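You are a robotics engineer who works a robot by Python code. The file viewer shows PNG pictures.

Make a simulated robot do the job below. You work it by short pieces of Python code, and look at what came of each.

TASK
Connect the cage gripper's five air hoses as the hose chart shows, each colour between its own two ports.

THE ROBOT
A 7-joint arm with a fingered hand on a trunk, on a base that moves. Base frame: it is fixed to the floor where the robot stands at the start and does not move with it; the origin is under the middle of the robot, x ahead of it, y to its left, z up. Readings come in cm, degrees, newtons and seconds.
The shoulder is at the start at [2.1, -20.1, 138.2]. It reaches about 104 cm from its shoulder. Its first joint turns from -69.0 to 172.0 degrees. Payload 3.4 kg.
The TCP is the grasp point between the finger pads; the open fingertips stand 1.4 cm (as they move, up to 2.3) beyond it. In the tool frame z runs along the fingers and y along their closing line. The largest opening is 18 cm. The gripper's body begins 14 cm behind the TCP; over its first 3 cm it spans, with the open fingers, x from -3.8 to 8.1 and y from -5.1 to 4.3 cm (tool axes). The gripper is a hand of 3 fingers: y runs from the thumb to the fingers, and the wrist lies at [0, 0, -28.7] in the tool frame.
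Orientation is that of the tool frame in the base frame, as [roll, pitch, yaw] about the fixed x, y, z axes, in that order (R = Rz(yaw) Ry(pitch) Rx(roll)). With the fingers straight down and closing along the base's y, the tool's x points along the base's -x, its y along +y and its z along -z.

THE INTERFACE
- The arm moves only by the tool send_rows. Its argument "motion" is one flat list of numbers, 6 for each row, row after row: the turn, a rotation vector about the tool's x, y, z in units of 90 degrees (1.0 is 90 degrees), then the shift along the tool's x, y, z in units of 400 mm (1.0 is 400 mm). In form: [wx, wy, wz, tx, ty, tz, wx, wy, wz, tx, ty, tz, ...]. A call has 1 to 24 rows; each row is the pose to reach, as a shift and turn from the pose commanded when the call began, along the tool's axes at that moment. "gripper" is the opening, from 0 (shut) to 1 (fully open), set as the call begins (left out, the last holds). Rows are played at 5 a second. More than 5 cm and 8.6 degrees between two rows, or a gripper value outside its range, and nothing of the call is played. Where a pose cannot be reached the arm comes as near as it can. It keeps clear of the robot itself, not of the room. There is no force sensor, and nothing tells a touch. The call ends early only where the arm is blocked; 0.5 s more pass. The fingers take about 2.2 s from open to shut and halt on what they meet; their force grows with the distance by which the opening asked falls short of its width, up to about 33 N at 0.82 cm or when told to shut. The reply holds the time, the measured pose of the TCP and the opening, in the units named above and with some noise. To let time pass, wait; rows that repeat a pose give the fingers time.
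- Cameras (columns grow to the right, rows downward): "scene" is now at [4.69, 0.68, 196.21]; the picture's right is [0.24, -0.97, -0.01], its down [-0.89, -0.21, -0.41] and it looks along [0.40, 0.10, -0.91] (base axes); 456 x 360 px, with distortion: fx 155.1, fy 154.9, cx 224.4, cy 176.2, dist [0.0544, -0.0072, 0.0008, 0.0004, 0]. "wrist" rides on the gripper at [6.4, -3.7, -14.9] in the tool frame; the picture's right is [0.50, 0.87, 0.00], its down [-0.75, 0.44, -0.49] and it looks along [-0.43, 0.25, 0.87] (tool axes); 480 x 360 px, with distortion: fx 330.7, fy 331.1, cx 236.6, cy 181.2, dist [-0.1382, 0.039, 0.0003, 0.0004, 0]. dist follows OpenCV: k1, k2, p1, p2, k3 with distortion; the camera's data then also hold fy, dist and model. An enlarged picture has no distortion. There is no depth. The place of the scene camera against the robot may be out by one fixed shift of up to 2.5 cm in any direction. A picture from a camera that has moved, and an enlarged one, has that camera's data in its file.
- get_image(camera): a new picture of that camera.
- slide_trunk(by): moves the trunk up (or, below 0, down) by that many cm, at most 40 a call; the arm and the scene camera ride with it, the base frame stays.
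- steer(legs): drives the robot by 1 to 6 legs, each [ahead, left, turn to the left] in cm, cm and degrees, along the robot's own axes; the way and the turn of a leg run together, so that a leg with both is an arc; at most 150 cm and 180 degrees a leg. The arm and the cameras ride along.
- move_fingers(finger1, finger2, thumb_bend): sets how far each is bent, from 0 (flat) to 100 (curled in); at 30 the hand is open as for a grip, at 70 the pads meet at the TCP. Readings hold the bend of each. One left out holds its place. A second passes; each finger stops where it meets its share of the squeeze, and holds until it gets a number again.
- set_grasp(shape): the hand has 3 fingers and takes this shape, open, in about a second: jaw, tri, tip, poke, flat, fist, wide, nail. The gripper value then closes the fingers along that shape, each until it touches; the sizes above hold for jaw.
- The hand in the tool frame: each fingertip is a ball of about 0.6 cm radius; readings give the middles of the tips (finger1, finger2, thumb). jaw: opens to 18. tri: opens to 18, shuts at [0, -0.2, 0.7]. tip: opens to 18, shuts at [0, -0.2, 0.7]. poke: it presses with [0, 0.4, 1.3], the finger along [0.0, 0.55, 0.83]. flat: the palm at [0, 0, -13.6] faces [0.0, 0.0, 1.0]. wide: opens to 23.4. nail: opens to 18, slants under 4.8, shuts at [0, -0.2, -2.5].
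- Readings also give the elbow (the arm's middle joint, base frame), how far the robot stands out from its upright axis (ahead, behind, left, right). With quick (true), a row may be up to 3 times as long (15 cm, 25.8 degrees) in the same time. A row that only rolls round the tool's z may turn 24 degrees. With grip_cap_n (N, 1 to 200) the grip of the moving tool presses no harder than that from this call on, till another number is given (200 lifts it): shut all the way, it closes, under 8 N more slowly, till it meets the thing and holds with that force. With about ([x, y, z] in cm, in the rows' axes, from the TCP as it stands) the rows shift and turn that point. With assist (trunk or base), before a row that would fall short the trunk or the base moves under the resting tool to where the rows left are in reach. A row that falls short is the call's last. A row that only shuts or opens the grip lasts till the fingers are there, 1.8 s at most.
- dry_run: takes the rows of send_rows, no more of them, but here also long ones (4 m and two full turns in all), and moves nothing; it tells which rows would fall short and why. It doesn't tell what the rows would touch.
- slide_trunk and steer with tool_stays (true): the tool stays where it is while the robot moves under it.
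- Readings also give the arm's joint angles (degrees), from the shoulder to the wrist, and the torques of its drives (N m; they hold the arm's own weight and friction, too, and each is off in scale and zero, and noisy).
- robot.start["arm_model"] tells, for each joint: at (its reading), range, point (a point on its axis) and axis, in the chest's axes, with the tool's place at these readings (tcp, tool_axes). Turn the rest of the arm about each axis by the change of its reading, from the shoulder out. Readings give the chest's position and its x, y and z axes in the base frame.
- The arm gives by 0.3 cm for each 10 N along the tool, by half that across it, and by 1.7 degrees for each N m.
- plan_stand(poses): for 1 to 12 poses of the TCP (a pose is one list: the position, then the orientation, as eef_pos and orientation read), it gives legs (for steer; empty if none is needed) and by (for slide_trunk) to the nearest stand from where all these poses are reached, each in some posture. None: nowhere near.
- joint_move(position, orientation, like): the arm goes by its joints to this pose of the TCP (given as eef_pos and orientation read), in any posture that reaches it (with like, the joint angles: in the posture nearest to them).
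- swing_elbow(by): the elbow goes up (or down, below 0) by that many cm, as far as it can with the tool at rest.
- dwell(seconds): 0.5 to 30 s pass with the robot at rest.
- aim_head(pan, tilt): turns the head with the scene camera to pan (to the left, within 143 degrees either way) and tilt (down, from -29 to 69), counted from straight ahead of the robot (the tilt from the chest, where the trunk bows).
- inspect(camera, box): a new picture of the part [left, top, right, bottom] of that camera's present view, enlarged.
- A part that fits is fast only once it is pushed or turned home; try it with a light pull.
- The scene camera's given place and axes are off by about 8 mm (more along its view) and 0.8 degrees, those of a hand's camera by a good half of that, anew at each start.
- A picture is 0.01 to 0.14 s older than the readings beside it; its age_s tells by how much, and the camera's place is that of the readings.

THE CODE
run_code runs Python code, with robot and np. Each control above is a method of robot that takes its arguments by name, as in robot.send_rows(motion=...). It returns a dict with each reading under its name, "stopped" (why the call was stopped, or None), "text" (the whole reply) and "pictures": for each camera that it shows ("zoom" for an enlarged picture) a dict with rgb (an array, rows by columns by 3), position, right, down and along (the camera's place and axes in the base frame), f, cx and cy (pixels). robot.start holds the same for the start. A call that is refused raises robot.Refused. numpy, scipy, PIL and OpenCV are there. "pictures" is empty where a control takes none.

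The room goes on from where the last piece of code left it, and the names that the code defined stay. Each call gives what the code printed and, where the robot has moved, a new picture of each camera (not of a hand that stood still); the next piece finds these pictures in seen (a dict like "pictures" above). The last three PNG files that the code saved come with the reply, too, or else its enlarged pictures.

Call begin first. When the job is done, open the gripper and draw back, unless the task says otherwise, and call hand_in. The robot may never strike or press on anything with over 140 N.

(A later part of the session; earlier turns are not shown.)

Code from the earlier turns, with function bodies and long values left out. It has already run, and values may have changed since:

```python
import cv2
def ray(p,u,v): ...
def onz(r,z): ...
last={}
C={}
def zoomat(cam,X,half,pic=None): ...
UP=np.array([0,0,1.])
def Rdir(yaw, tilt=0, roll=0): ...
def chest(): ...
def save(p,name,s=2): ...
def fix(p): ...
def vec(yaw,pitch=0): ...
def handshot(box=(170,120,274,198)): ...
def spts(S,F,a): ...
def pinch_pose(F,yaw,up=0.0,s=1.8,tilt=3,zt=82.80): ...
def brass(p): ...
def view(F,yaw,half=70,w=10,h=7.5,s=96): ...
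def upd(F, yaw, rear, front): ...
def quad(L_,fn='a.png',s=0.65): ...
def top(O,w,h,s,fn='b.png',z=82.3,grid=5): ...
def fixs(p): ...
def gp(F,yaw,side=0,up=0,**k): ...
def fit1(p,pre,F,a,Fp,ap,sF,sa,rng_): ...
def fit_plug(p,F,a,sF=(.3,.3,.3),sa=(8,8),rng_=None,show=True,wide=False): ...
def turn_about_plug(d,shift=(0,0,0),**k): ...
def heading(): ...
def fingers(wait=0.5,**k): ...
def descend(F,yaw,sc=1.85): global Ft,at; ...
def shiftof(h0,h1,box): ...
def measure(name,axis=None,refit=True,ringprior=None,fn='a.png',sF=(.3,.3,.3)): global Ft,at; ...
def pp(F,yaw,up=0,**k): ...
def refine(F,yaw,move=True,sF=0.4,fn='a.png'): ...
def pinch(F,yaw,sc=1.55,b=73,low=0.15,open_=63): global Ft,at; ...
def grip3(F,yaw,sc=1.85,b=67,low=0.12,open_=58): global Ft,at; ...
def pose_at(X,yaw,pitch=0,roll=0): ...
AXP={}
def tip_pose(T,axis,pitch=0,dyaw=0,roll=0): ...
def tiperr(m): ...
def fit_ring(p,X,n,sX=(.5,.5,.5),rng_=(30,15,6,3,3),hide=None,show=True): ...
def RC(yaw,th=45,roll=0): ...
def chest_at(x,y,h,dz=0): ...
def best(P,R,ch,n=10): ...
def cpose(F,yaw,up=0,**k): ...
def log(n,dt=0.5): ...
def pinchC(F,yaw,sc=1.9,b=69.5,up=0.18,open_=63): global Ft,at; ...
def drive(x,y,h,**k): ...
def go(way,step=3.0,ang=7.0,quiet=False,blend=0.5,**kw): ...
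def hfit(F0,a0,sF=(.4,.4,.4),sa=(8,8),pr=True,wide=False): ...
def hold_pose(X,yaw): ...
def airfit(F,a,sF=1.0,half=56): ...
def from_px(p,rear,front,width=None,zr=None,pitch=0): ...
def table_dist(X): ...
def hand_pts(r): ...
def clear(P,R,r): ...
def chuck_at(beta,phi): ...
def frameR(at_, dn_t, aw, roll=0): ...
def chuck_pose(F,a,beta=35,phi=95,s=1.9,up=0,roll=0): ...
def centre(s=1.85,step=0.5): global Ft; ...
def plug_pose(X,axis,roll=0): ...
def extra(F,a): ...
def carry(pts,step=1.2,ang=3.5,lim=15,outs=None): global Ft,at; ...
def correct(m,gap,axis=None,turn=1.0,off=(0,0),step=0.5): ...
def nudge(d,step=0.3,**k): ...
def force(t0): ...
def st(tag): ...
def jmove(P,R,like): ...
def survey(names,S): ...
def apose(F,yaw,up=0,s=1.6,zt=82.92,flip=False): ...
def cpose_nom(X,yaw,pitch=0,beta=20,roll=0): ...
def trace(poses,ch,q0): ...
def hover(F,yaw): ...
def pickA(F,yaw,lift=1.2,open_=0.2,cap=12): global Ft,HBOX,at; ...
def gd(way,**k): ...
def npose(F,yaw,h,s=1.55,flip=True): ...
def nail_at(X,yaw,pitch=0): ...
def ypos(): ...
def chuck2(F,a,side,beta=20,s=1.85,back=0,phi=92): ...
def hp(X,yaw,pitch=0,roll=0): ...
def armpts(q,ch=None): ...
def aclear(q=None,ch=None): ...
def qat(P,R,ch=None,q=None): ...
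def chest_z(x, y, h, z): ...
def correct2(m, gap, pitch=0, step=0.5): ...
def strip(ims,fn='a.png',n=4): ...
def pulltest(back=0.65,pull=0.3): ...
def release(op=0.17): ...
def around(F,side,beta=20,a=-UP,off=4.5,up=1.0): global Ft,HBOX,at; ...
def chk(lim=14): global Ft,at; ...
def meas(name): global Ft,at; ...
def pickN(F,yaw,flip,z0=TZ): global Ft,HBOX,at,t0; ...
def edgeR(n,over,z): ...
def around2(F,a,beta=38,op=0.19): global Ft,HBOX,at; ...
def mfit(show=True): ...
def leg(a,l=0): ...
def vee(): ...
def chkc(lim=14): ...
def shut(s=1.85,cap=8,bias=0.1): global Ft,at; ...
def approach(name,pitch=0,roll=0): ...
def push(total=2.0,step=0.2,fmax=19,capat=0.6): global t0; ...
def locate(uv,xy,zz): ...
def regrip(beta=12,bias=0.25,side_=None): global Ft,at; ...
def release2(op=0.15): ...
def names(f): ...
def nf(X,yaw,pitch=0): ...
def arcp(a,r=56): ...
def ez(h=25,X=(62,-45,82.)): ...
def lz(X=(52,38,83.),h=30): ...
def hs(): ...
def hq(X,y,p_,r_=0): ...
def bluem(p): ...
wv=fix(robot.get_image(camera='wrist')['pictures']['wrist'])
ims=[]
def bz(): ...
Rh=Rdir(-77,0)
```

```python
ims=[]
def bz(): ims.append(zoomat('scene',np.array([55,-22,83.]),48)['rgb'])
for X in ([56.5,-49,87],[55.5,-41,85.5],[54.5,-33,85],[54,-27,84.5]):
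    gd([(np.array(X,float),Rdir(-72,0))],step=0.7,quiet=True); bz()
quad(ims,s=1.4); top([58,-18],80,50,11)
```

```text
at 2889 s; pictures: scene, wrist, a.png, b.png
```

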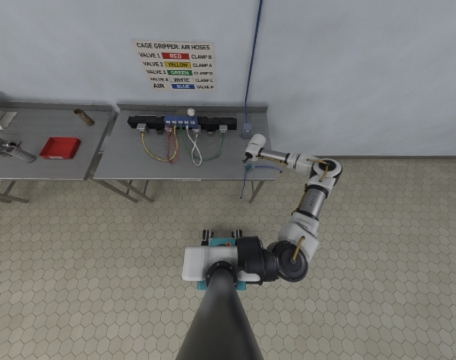

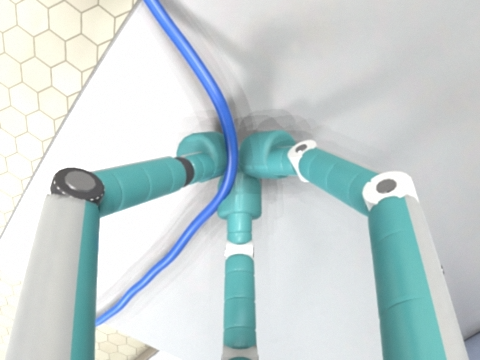

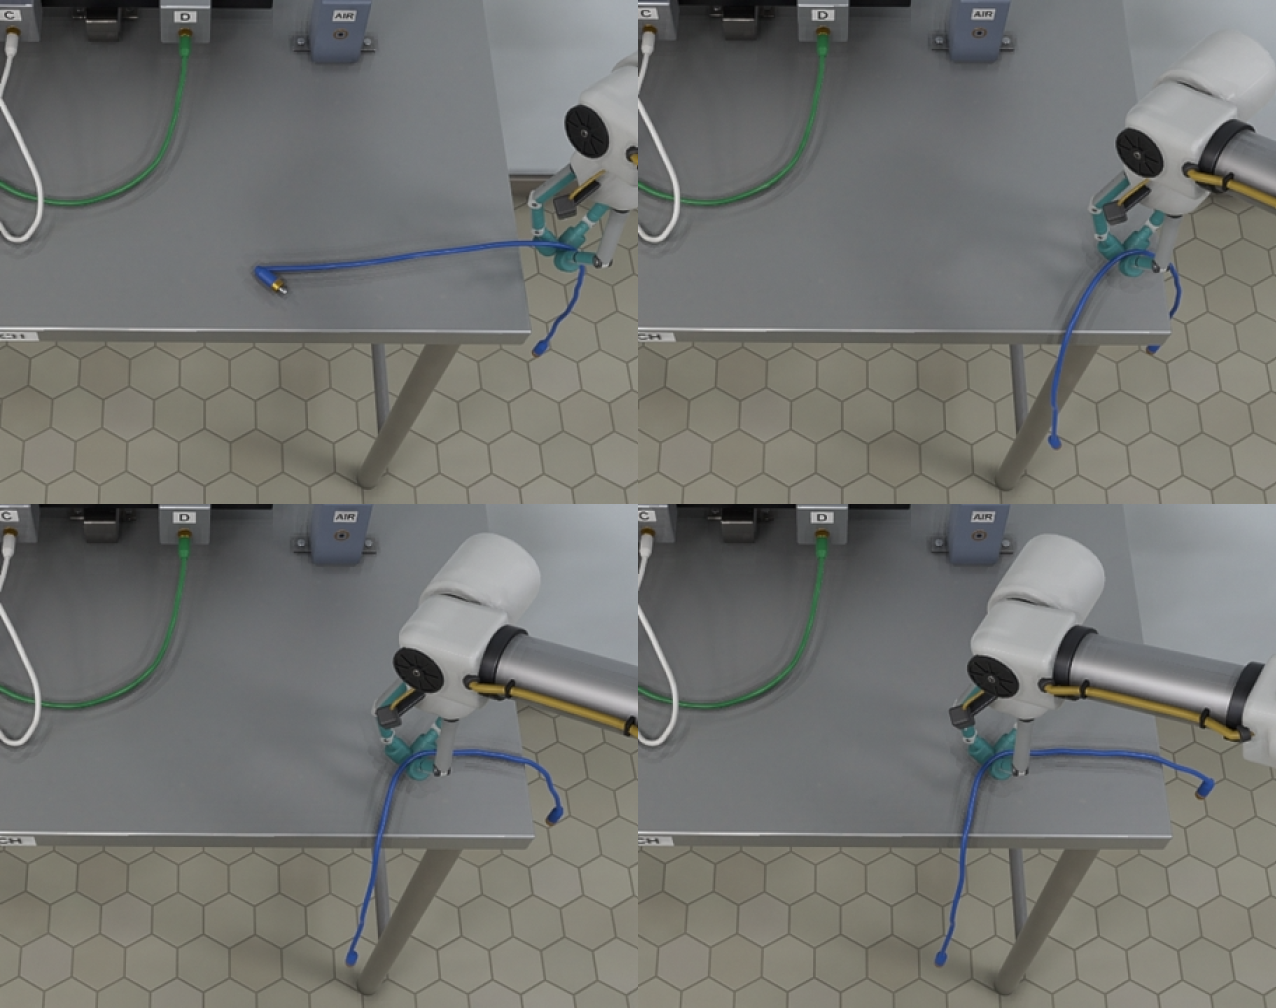

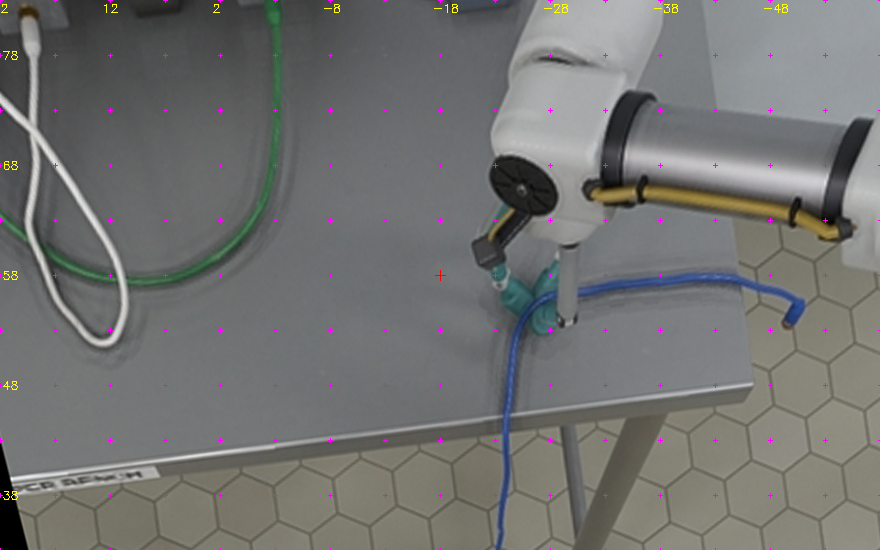

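```python
ims=[]
def bz(): ims.append(zoomat('scene',np.array([55,-16,90.]),50)['rgb'])
Rh=Rdir(-77,0)
gd([(np.array([54,-28,100.]),Rh),(np.array([54,-27,123.]),Rh)],step=1.0,quiet=True); robot.dwell(seconds=1); bz()
drive(-9,4,8); robot.dwell(seconds=2); bz()
print(C['p'])
ims.append(cv2.resize(robot.get_image(camera='wrist')['pictures']['wrist']['rgb'],(456,360)))
quad(ims,s=1.4)
```

```text
base [-8.68, 4.33, 8.1] None tcp [54.2, -7.39, 122.97]
[ 53.97  -7.23 123.02]
at 2911 s; pictures: scene, wrist, a.png
```

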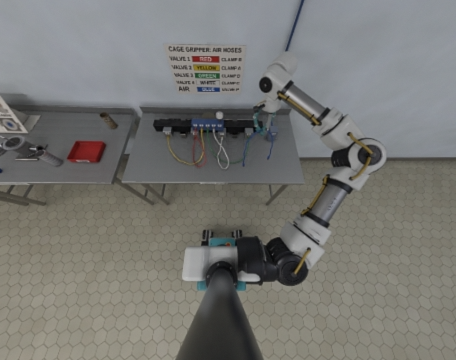

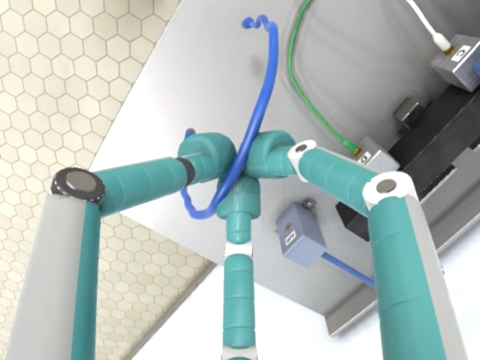

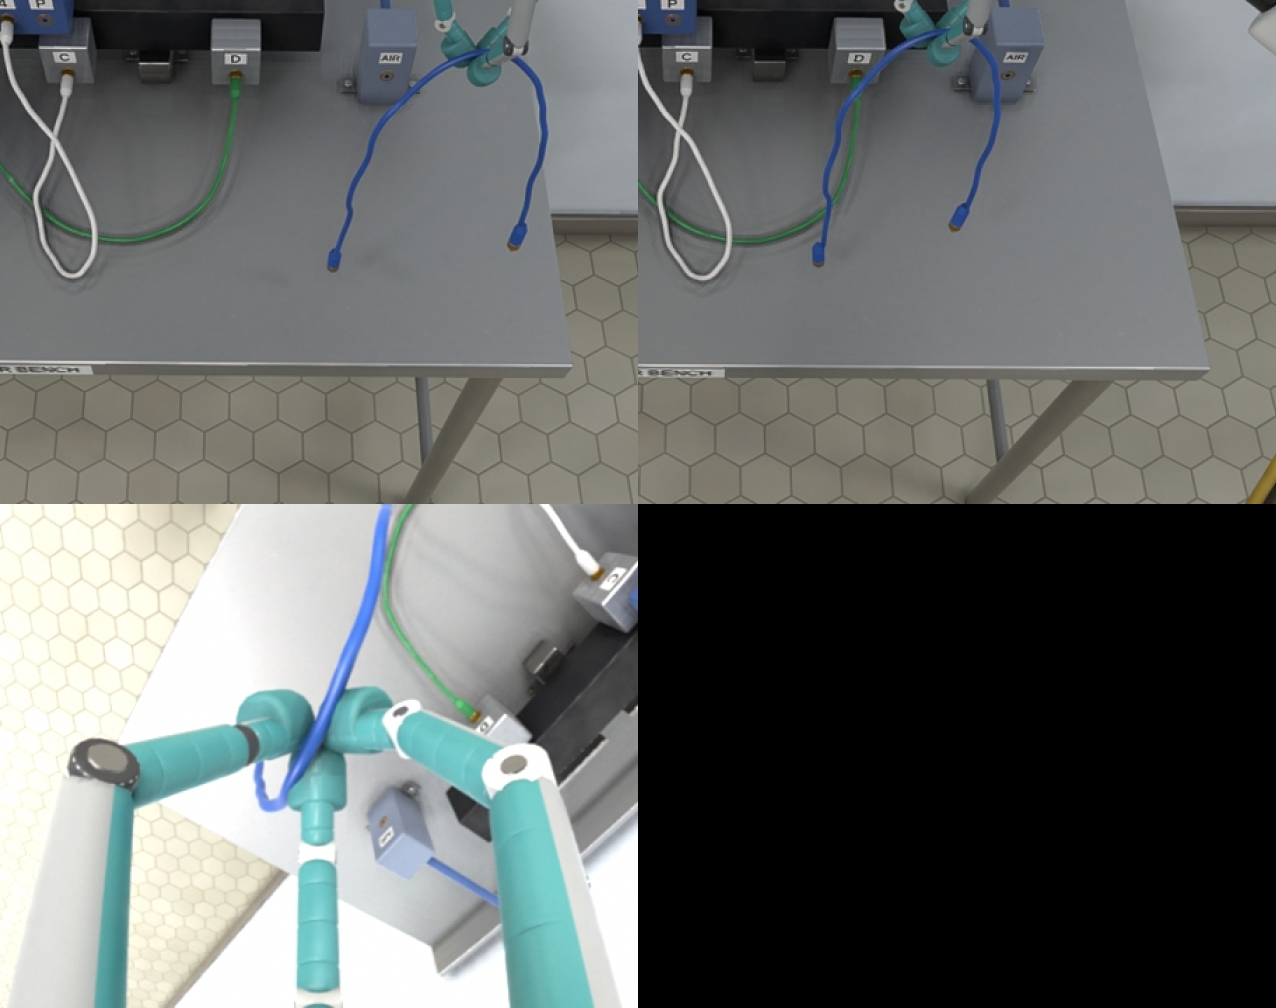

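```python
ims=[]
def bz(): ims.append(zoomat('scene',np.array([55,-18,86.]),48)['rgb'])
gd([(np.array([52,-5,122.]),Rh)],step=0.5,quiet=True); robot.dwell(seconds=5)
for X in ([52.5,-7,115],[54.5,-14,111],[56.5,-19,105],[57.5,-21,98]):
    gd([(np.array(X,float),Rh)],step=0.6,quiet=True); bz()
quad(ims,s=1.4)
```

```text
at 2940 s; pictures: scene, wrist, a.png
```

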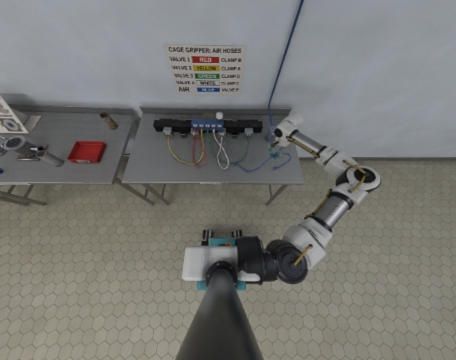

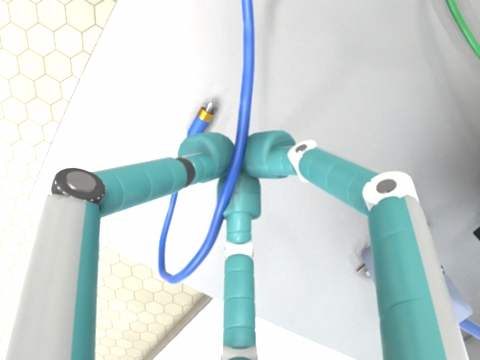

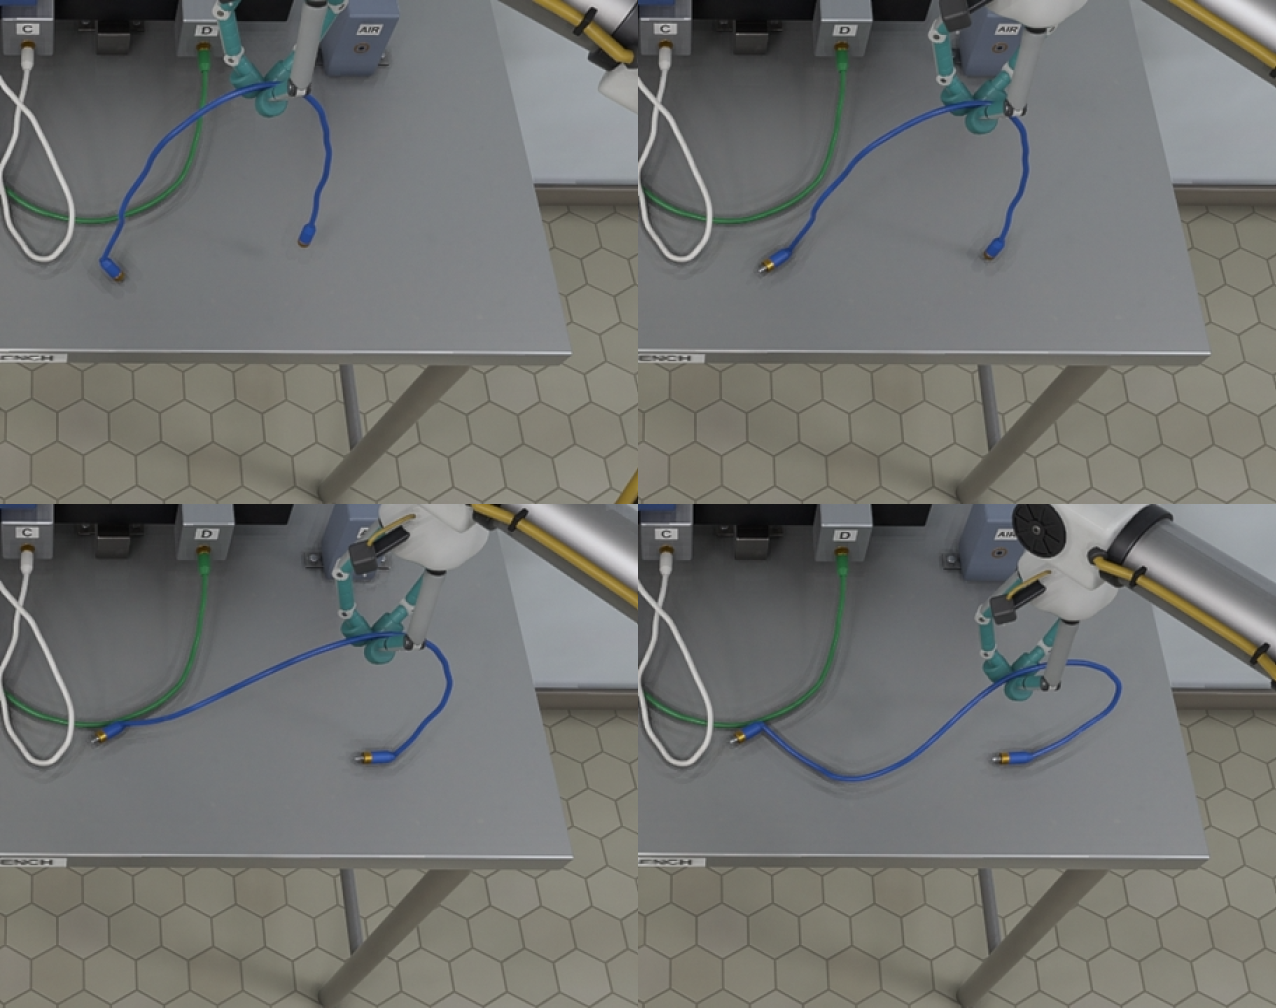

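```python
ims=[]
def bz(): ims.append(zoomat('scene',np.array([60,-18,84.]),44)['rgb'])
for X,y in (([63,-22,96],-72),([68,-23,91],-68),([70,-23,86],-65)):
    gd([(np.array(X,float),Rdir(y,0))],step=0.6,quiet=True); bz()
ims.append(cv2.resize(robot.get_image(camera='wrist')['pictures']['wrist']['rgb'],(456,360)))
quad(ims,s=1.4); print(last['joint angles'])
```

```text
[83.8, 25.1, -101.1, 35.2, 97.5, -76.4, -7.2]
at 2952 s; pictures: scene, wrist, a.png
```

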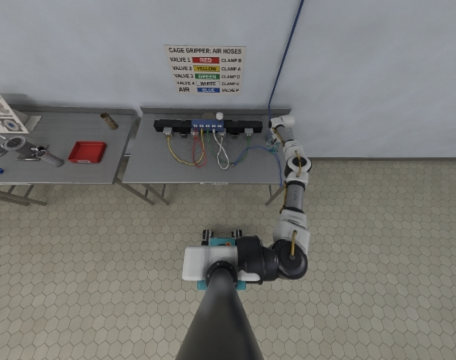

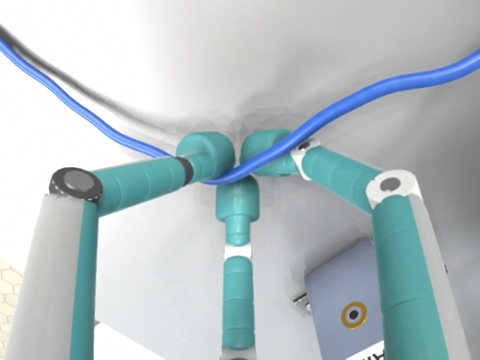

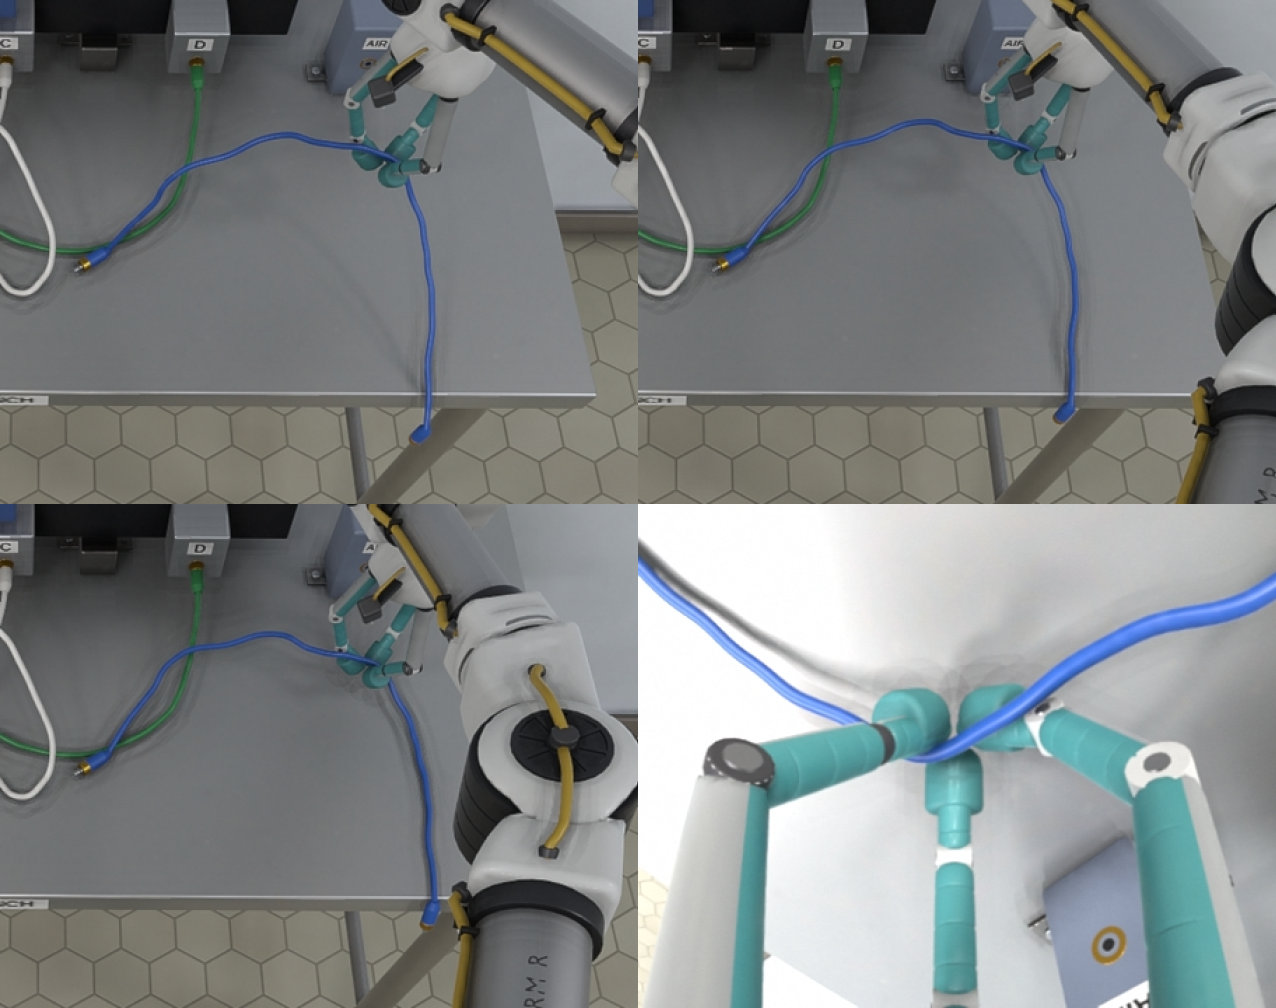

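```python
ims=[]
drive(-3,-6,8,tool_stays=True)
gd([(np.array([69,-27,84.2]),Rdir(-60,0))],step=0.4,quiet=True); bz()
r=robot.send_rows(motion=[0]*6*5,gripper=0.12,grip_cap_n=8); last.update(r); bz()
r=robot.send_rows(motion=[0]*6*5,gripper=0.25); last.update(r); bz()
ims.append(cv2.resize(robot.get_image(camera='wrist')['pictures']['wrist']['rgb'],(456,360)))
quad(ims,s=1.4)
```

```text
base [-3.65, -6.07, 8.2] None tcp [70.01, -22.37, 85.93]
at 2964 s; pictures: scene, wrist, a.png
```

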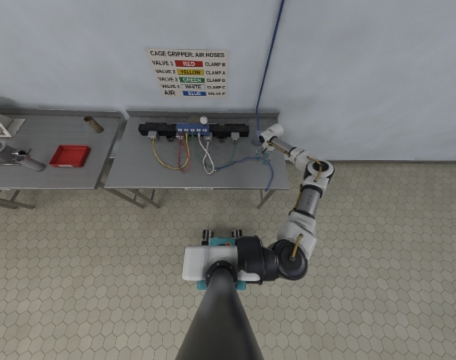

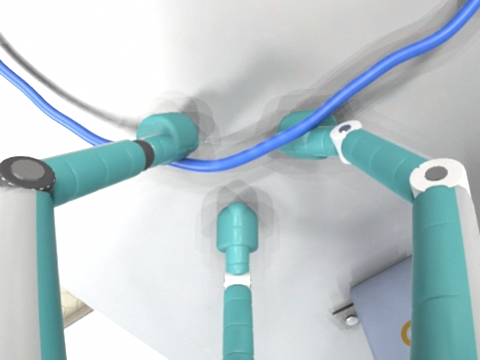

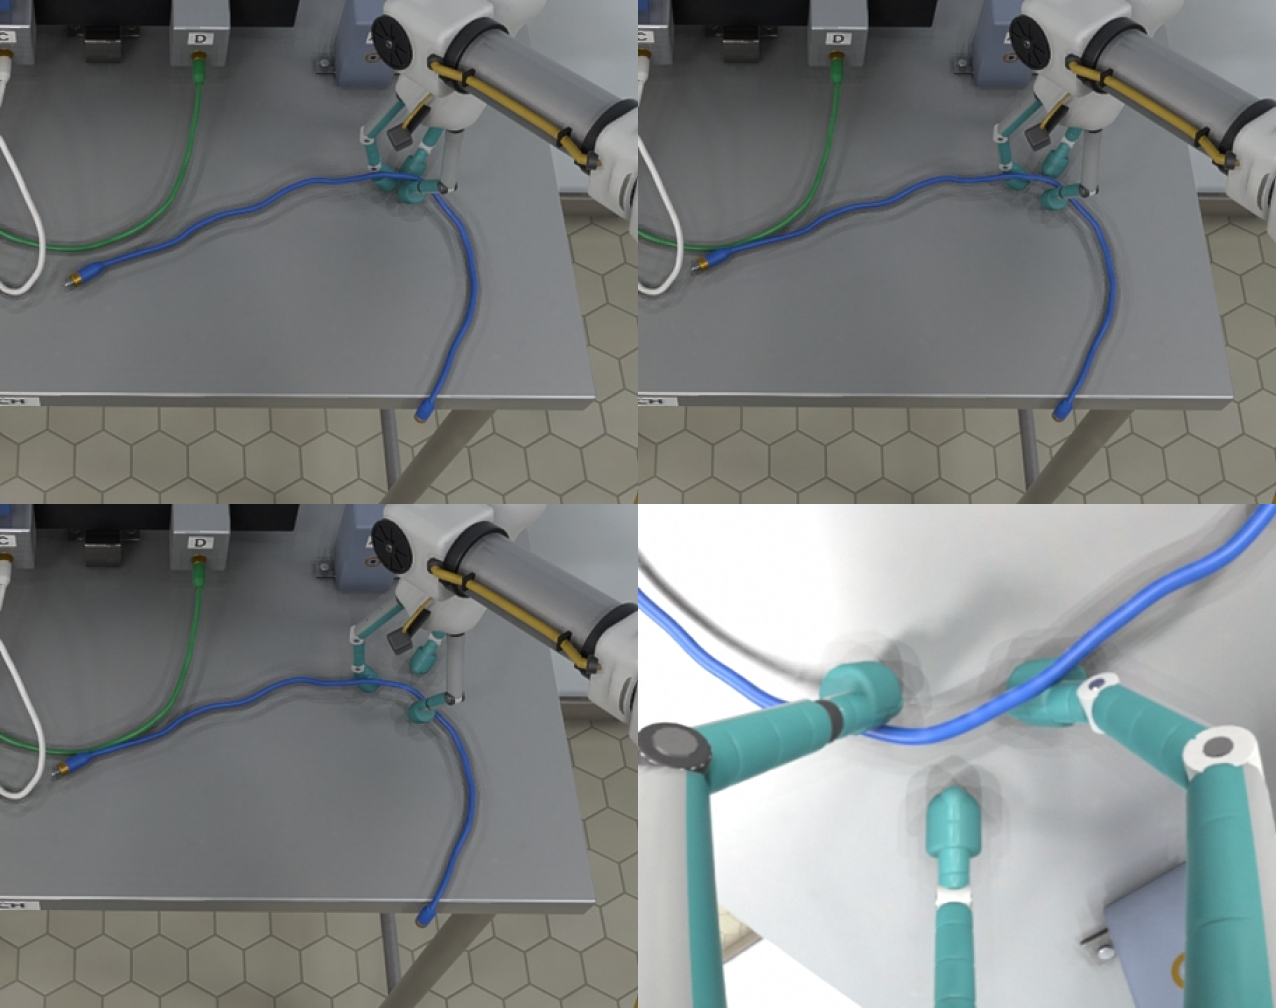

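```python
ims=[]
def wz(): ims.append(cv2.resize(robot.get_image(camera='wrist')['pictures']['wrist']['rgb'],(456,360)))
gd([(np.array([69.6,-27,84.0]),Rdir(-92,0))],step=0.4,ang=2.5,quiet=True); wz()
gd([(np.array([69.6,-27,87.5]),Rdir(-92,0))],step=0.4,ang=2.5,quiet=True); wz(); bz()
quad(ims,s=1.4)
```

```text
at 2969 s; pictures: scene, wrist, a.png
```

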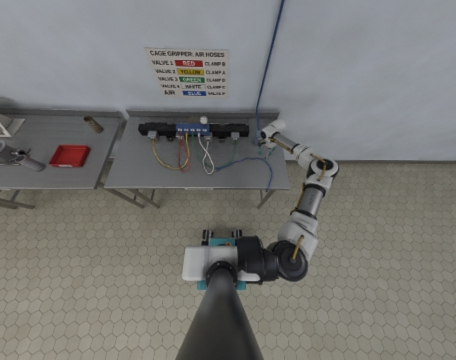

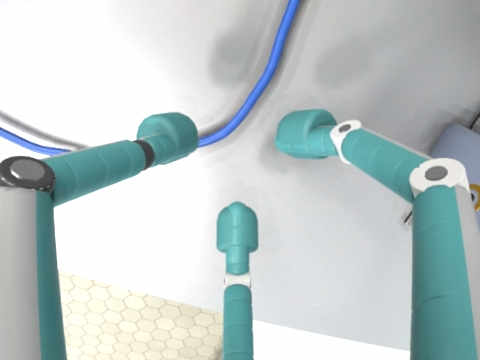

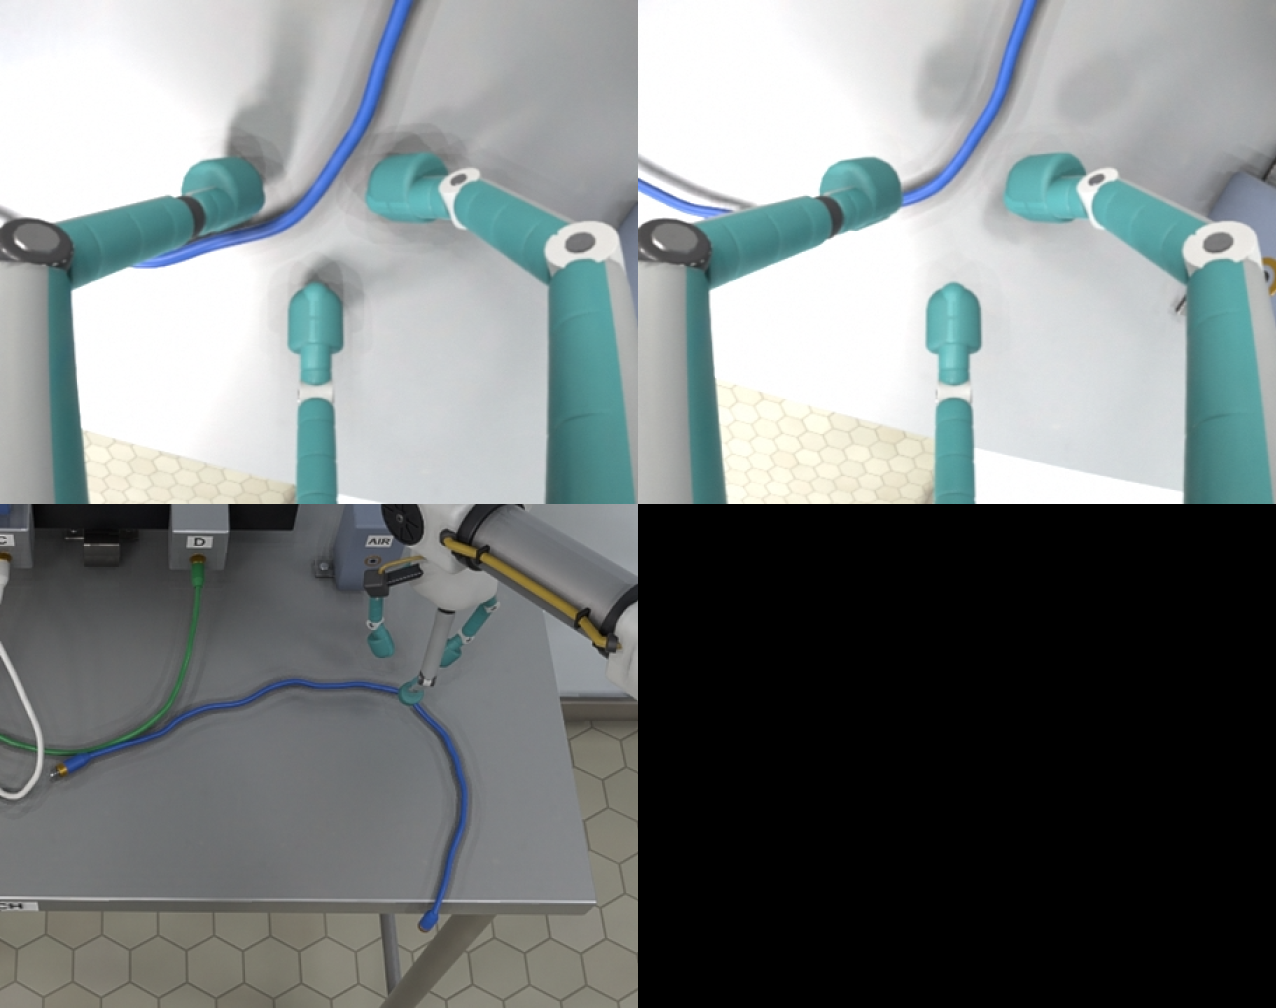

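```python
gd([(np.array([66,-28,96.]),Rdir(-92,0)),(np.array([54,-30,97.]),Rdir(-30,0)),(np.array([52,-31,95.]),Rdir(0,0))],step=1.5,ang=5)
r=robot.set_grasp(shape='nail'); last.update(r)
r=robot.send_rows(motion=[0]*6,gripper=0.2); last.update(r)
robot.dwell(seconds=0.5)
wv=fix(robot.get_image(camera='wrist')['pictures']['wrist'])
mb=bluem(wv); vs,us=np.nonzero(mb)
PB=np.array([onz(ray(wv,u,v_),82.35) for u,v_ in zip(us[::5],vs[::5])])
for x0 in range(44,68,2):
    k=(abs(PB[:,0]-x0)<0.3)&(PB[:,1]<-24)
    if k.any(): print(x0,PB[k,1].mean().round(2))
save(wv,'a.png',2); top([56,-20],70,45,12)
```

```text
at [51.89, -30.99, 95.11] err [-0.11  0.01  0.11] [-0.   0.1  0.1] w 4.53 q [95.8, 64.7, -104.5, 116.9, 87.1, -80.3, -29.7]
44 -31.25
46 -31.58
48 -32.15
50 -32.37
52 -32.79
54 -33.38
56 -33.63
64 -31.81
66 -30.08
at 2979 s; pictures: scene, wrist, a.png, b.png
```

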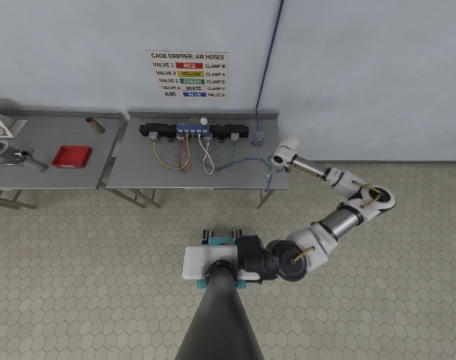

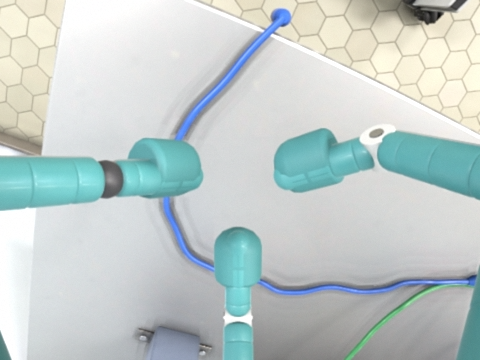

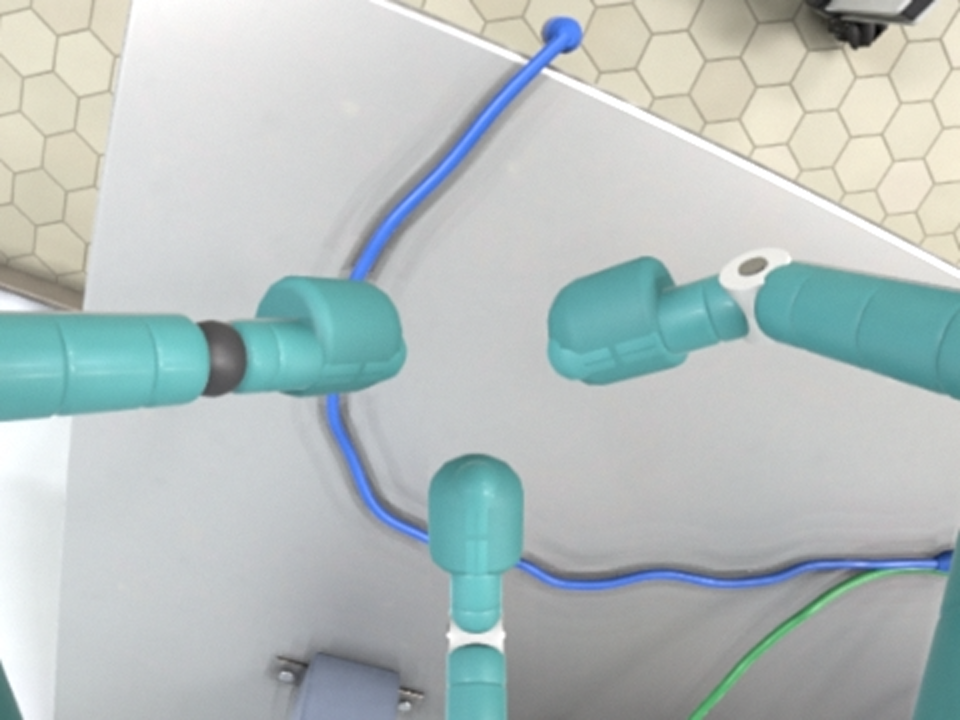

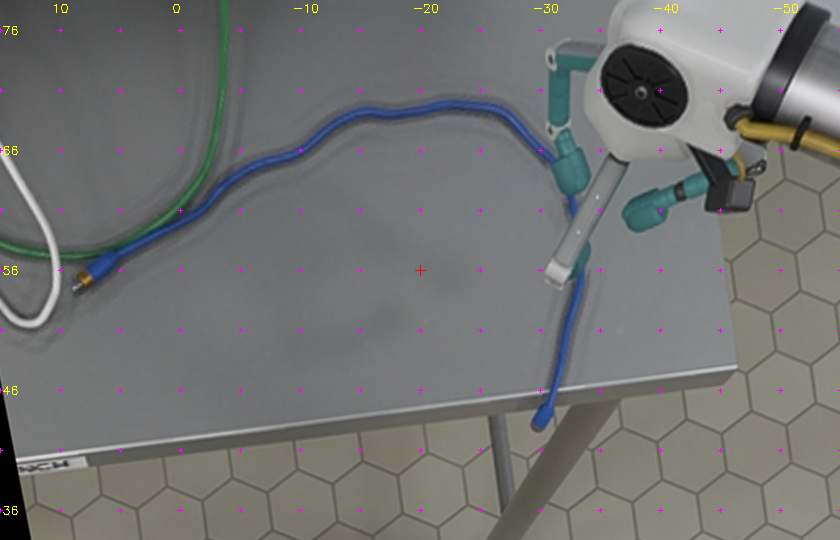

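```python
H=np.array([52.8,-33.0,82.3]); ims=[]
gd([npose(H,-13,82+3,s=0,flip=False)],step=1.2,quiet=True); wz()
gd([npose(H,-13,82+1.0,s=0,flip=False)],step=0.4,quiet=True)
gd([npose(H,-13,82+0.72,s=0,flip=False)],step=0.15); wz()
r=robot.send_rows(motion=[0]*6*3,gripper=0.0,grip_cap_n=4); last.update(r)
last.update(robot.dwell(seconds=1.5)); print(last['grip_width'],last['fingertips']); wz()
ims.append(cv2.resize(handshot((170,130,310,235))['rgb'],(456,360)))
quad(ims,s=1.4)
```

```text
at [53.02, -32.36, 80.29] err [0.1  0.1  0.07] [-0.24 -0.15 -0.  ] w 3.56 q [81.2, 60.1, -109.3, 106.8, 75.8, -65.5, -18.3]
0.73 [[1.07, 0.66, -2.44], [-0.92, 0.53, -2.41], [-0.06, -0.92, -2.46]]
at 2988 s; pictures: scene, wrist, a.png
```

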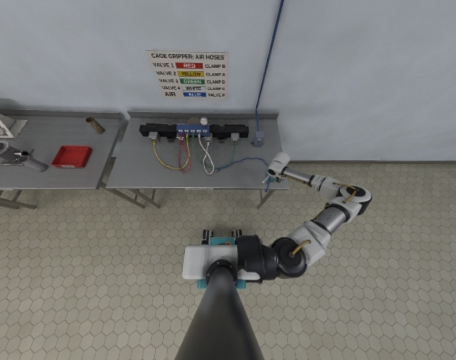

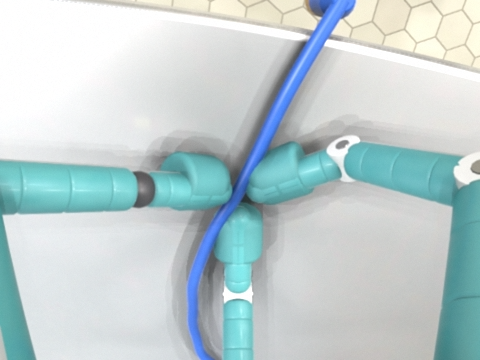

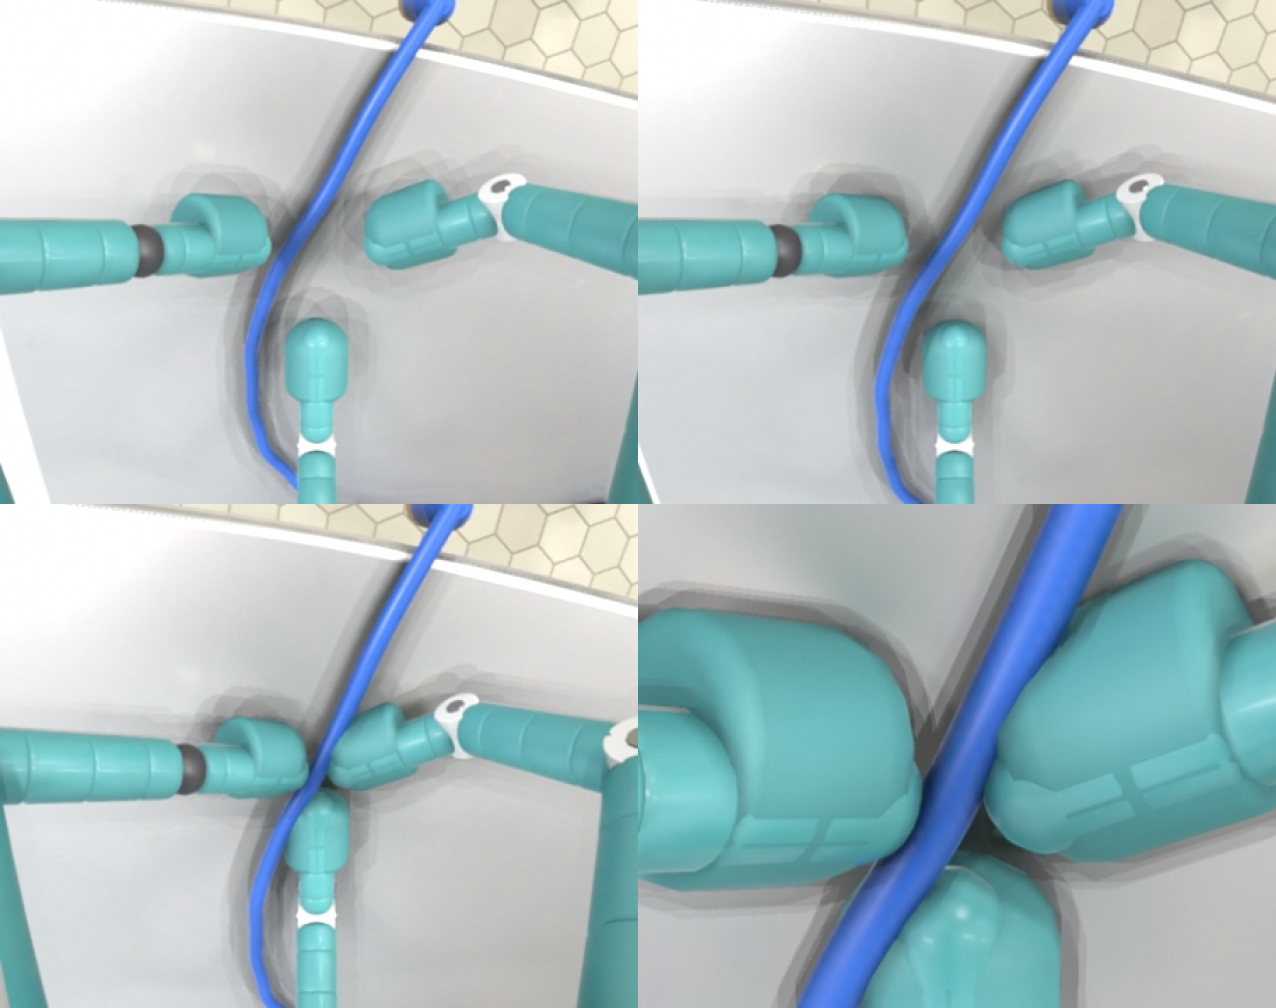

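```python
ims=[]
p0=C['p'].copy()
gd([(p0+[0,0,0.3],C['R'])],step=0.15,quiet=True)
gd([(p0+[-3.2,0.3,0.3],Rdir(-6,0))],step=0.3,ang=1.5,quiet=True); robot.dwell(seconds=1); bz()
gd([(C['p']-[0,0,0.15],C['R'])],step=0.15,quiet=True)
r=robot.send_rows(motion=[0]*6*5,gripper=0.2); last.update(r); wz()
gd([(C['p']+[0,0,6],C['R'])],step=0.6,quiet=True); wz(); bz()
quad(ims,s=1.4)
```

```text
at 2999 s; pictures: scene, wrist, a.png
```

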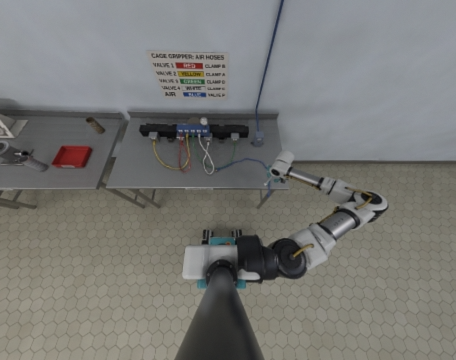

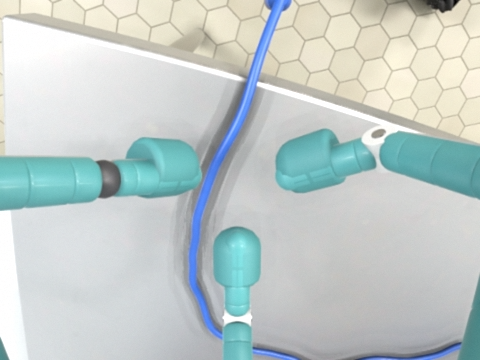

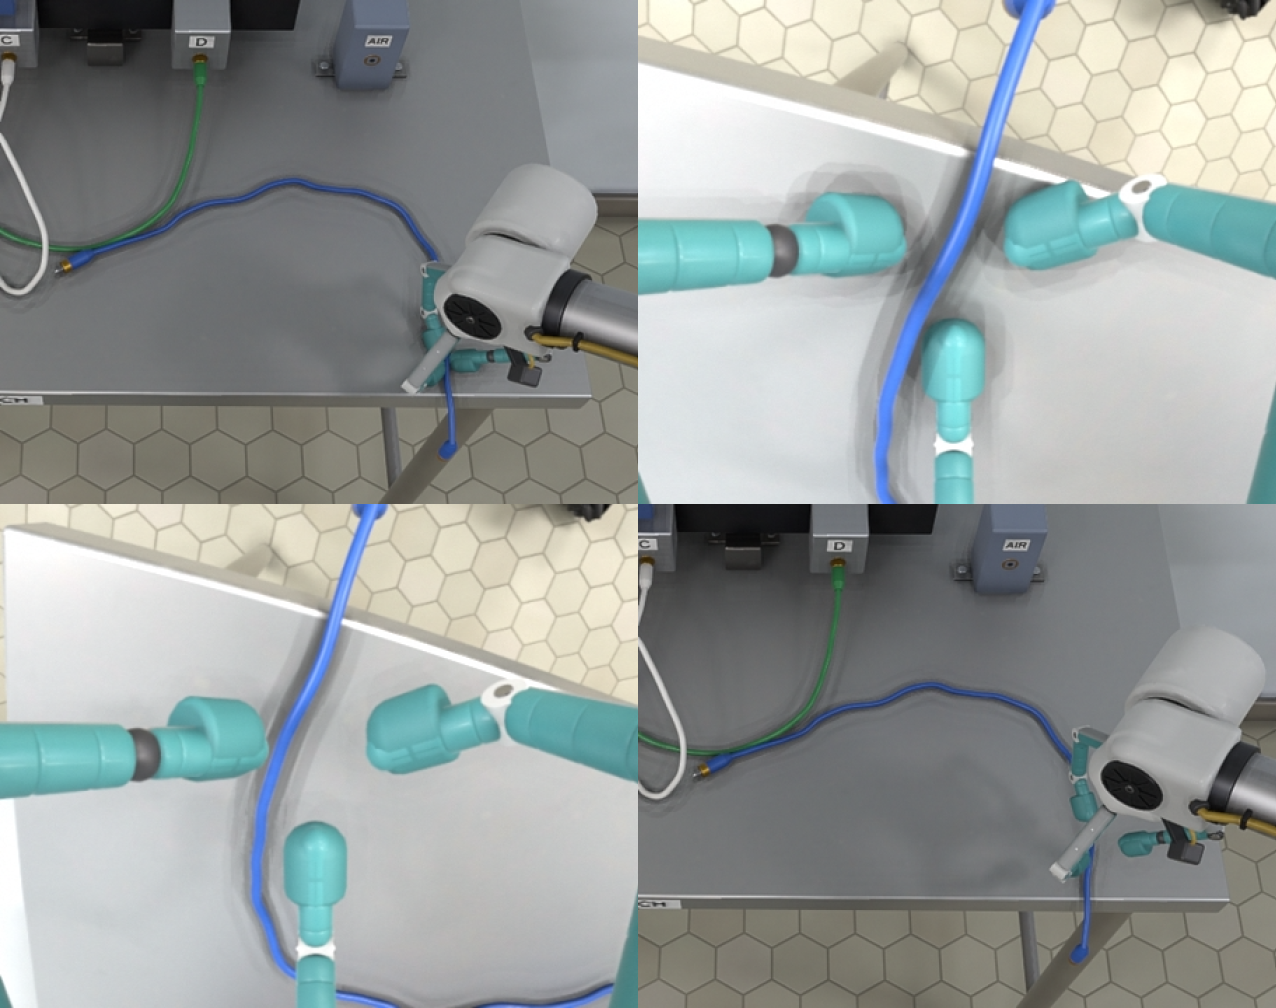

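```python
wv=fix(robot.get_image(camera='wrist')['pictures']['wrist']); Xr=onz(ray(wv,280,0),81.6); print(Xr)
gd([(C['p']+[0,0,14],C['R'])],step=2)
r=robot.set_grasp(shape='jaw'); last.update(r)
r=robot.send_rows(motion=[0]*6,gripper=0.22); last.update(r)
drive(-26,-18,8)
F=np.array([Xr[0],Xr[1],78.0]); side=vec(4)
P,R=chuck2(F,-UP,side,20)
print(trace([(C['p'],C['R']),(P-7*side+16*UP,R),(P,R)],chest(),last['joint angles']))
gd([(P-7*side+16*UP,R),(P-5.3*side+8*UP,R)],step=2,ang=6)
AXP.clear(); F1,a,o,v=airfit(F,-UP,1.0); quad([o],s=1)
```

```text
[ 41.54 -33.11  81.6 ]
at [49.7, -32.23, 100.22] err [ 0.02 -0.16 -0.17] [ 0.   -0.09 -0.01] w 3.68 q [98.9, 69.0, -100.4, 121.5, 91.0, -86.3, -23.6]
base [-26.38, -17.26, 7.9] None tcp [26.91, -43.78, 100.33]
(19, [[92, 70, -93, 121, 90, -89, -25], [74, 60, -84, 124, 59, -80, 68], [57, 48, -81, 99, 47, -67, 60]])
at [35.85, -33.5, 88.7] err [-0.15  0.    0.15] [ 0.17  0.11 -0.08] w 3.81 q [80.7, 56.4, -104.4, 117.7, 53.6, -66.6, 73.8]
fit: n 197 inl 184 score 220 sd [0.05 0.02 0.07] [0.15 0.29]
F [ 41.45 -32.87  77.19] head [-25.19 -89.14]
at 3014 s; pictures: scene, wrist, a.png
```

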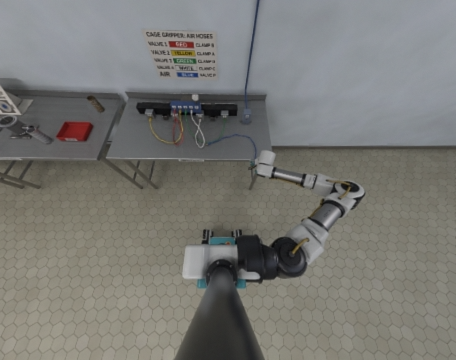

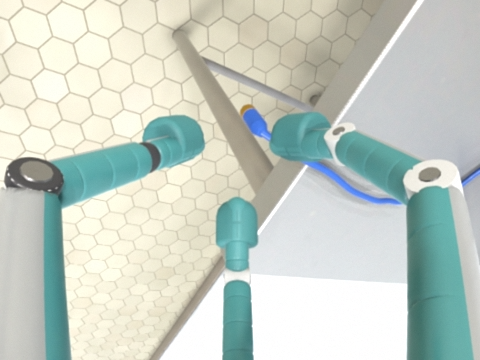

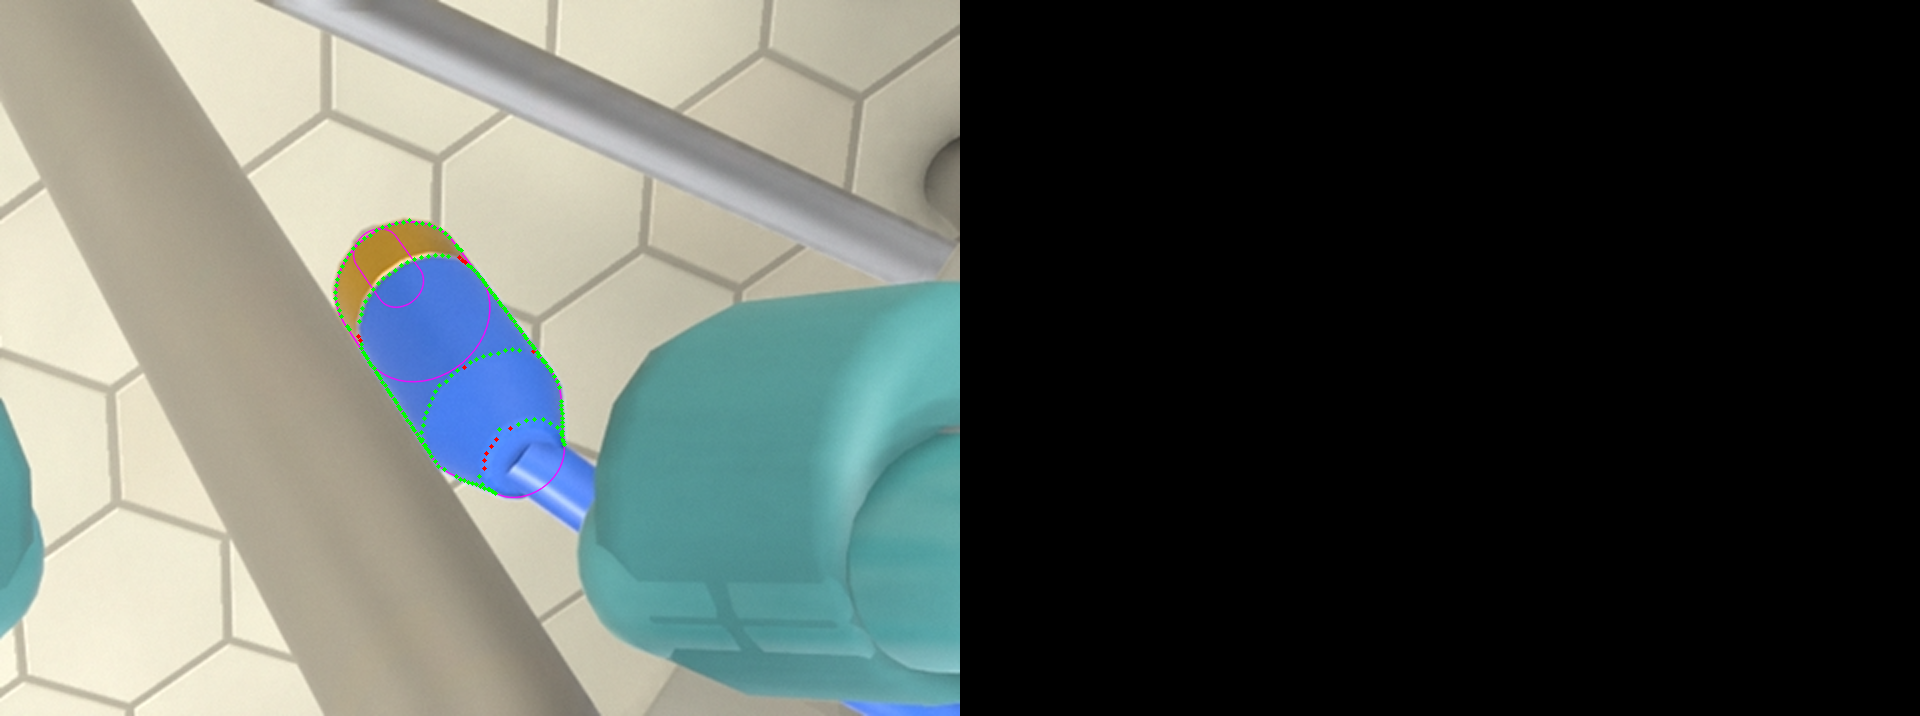

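```python
F=F1; side=vec(5)
outs=around(F,side,beta=19); quad(outs[-4:])
```

```text
clear 1.9 23.1
fit: n 179 inl 165 score 197 sd [0.03 0.01 0.04] [0.14 0.25]
F [ 41.21 -32.89  77.26] head [-22.94 -88.6 ]
  score 227 Ft [-0.21  0.82  3.39] at [-0.   -0.31  0.95] head [-31.96 -88.9 ] | s [2.72 2.72 1.53] left [ 2.36 -2.04 -0.24] up [-0.7  -0.19 -4.16] tips [ 2.22  1.28  0.68 -2.21  1.26  0.67  0.05 -2.65  0.64]
[-0.21  1.4   0.88]
  score 225 Ft [-0.   -0.6   2.51] at [-0.   -0.31  0.95] head [-30.77 -88.99] | s [2.32 2.33 1.13] left [ 2.35 -2.05 -0.24] up [ 0.94  1.44 -2.52] tips [ 2.22  1.28  0.68 -2.21  1.26  0.67  0.05 -2.65  0.64]
at 3020 s; pictures: scene, wrist, a.png
```

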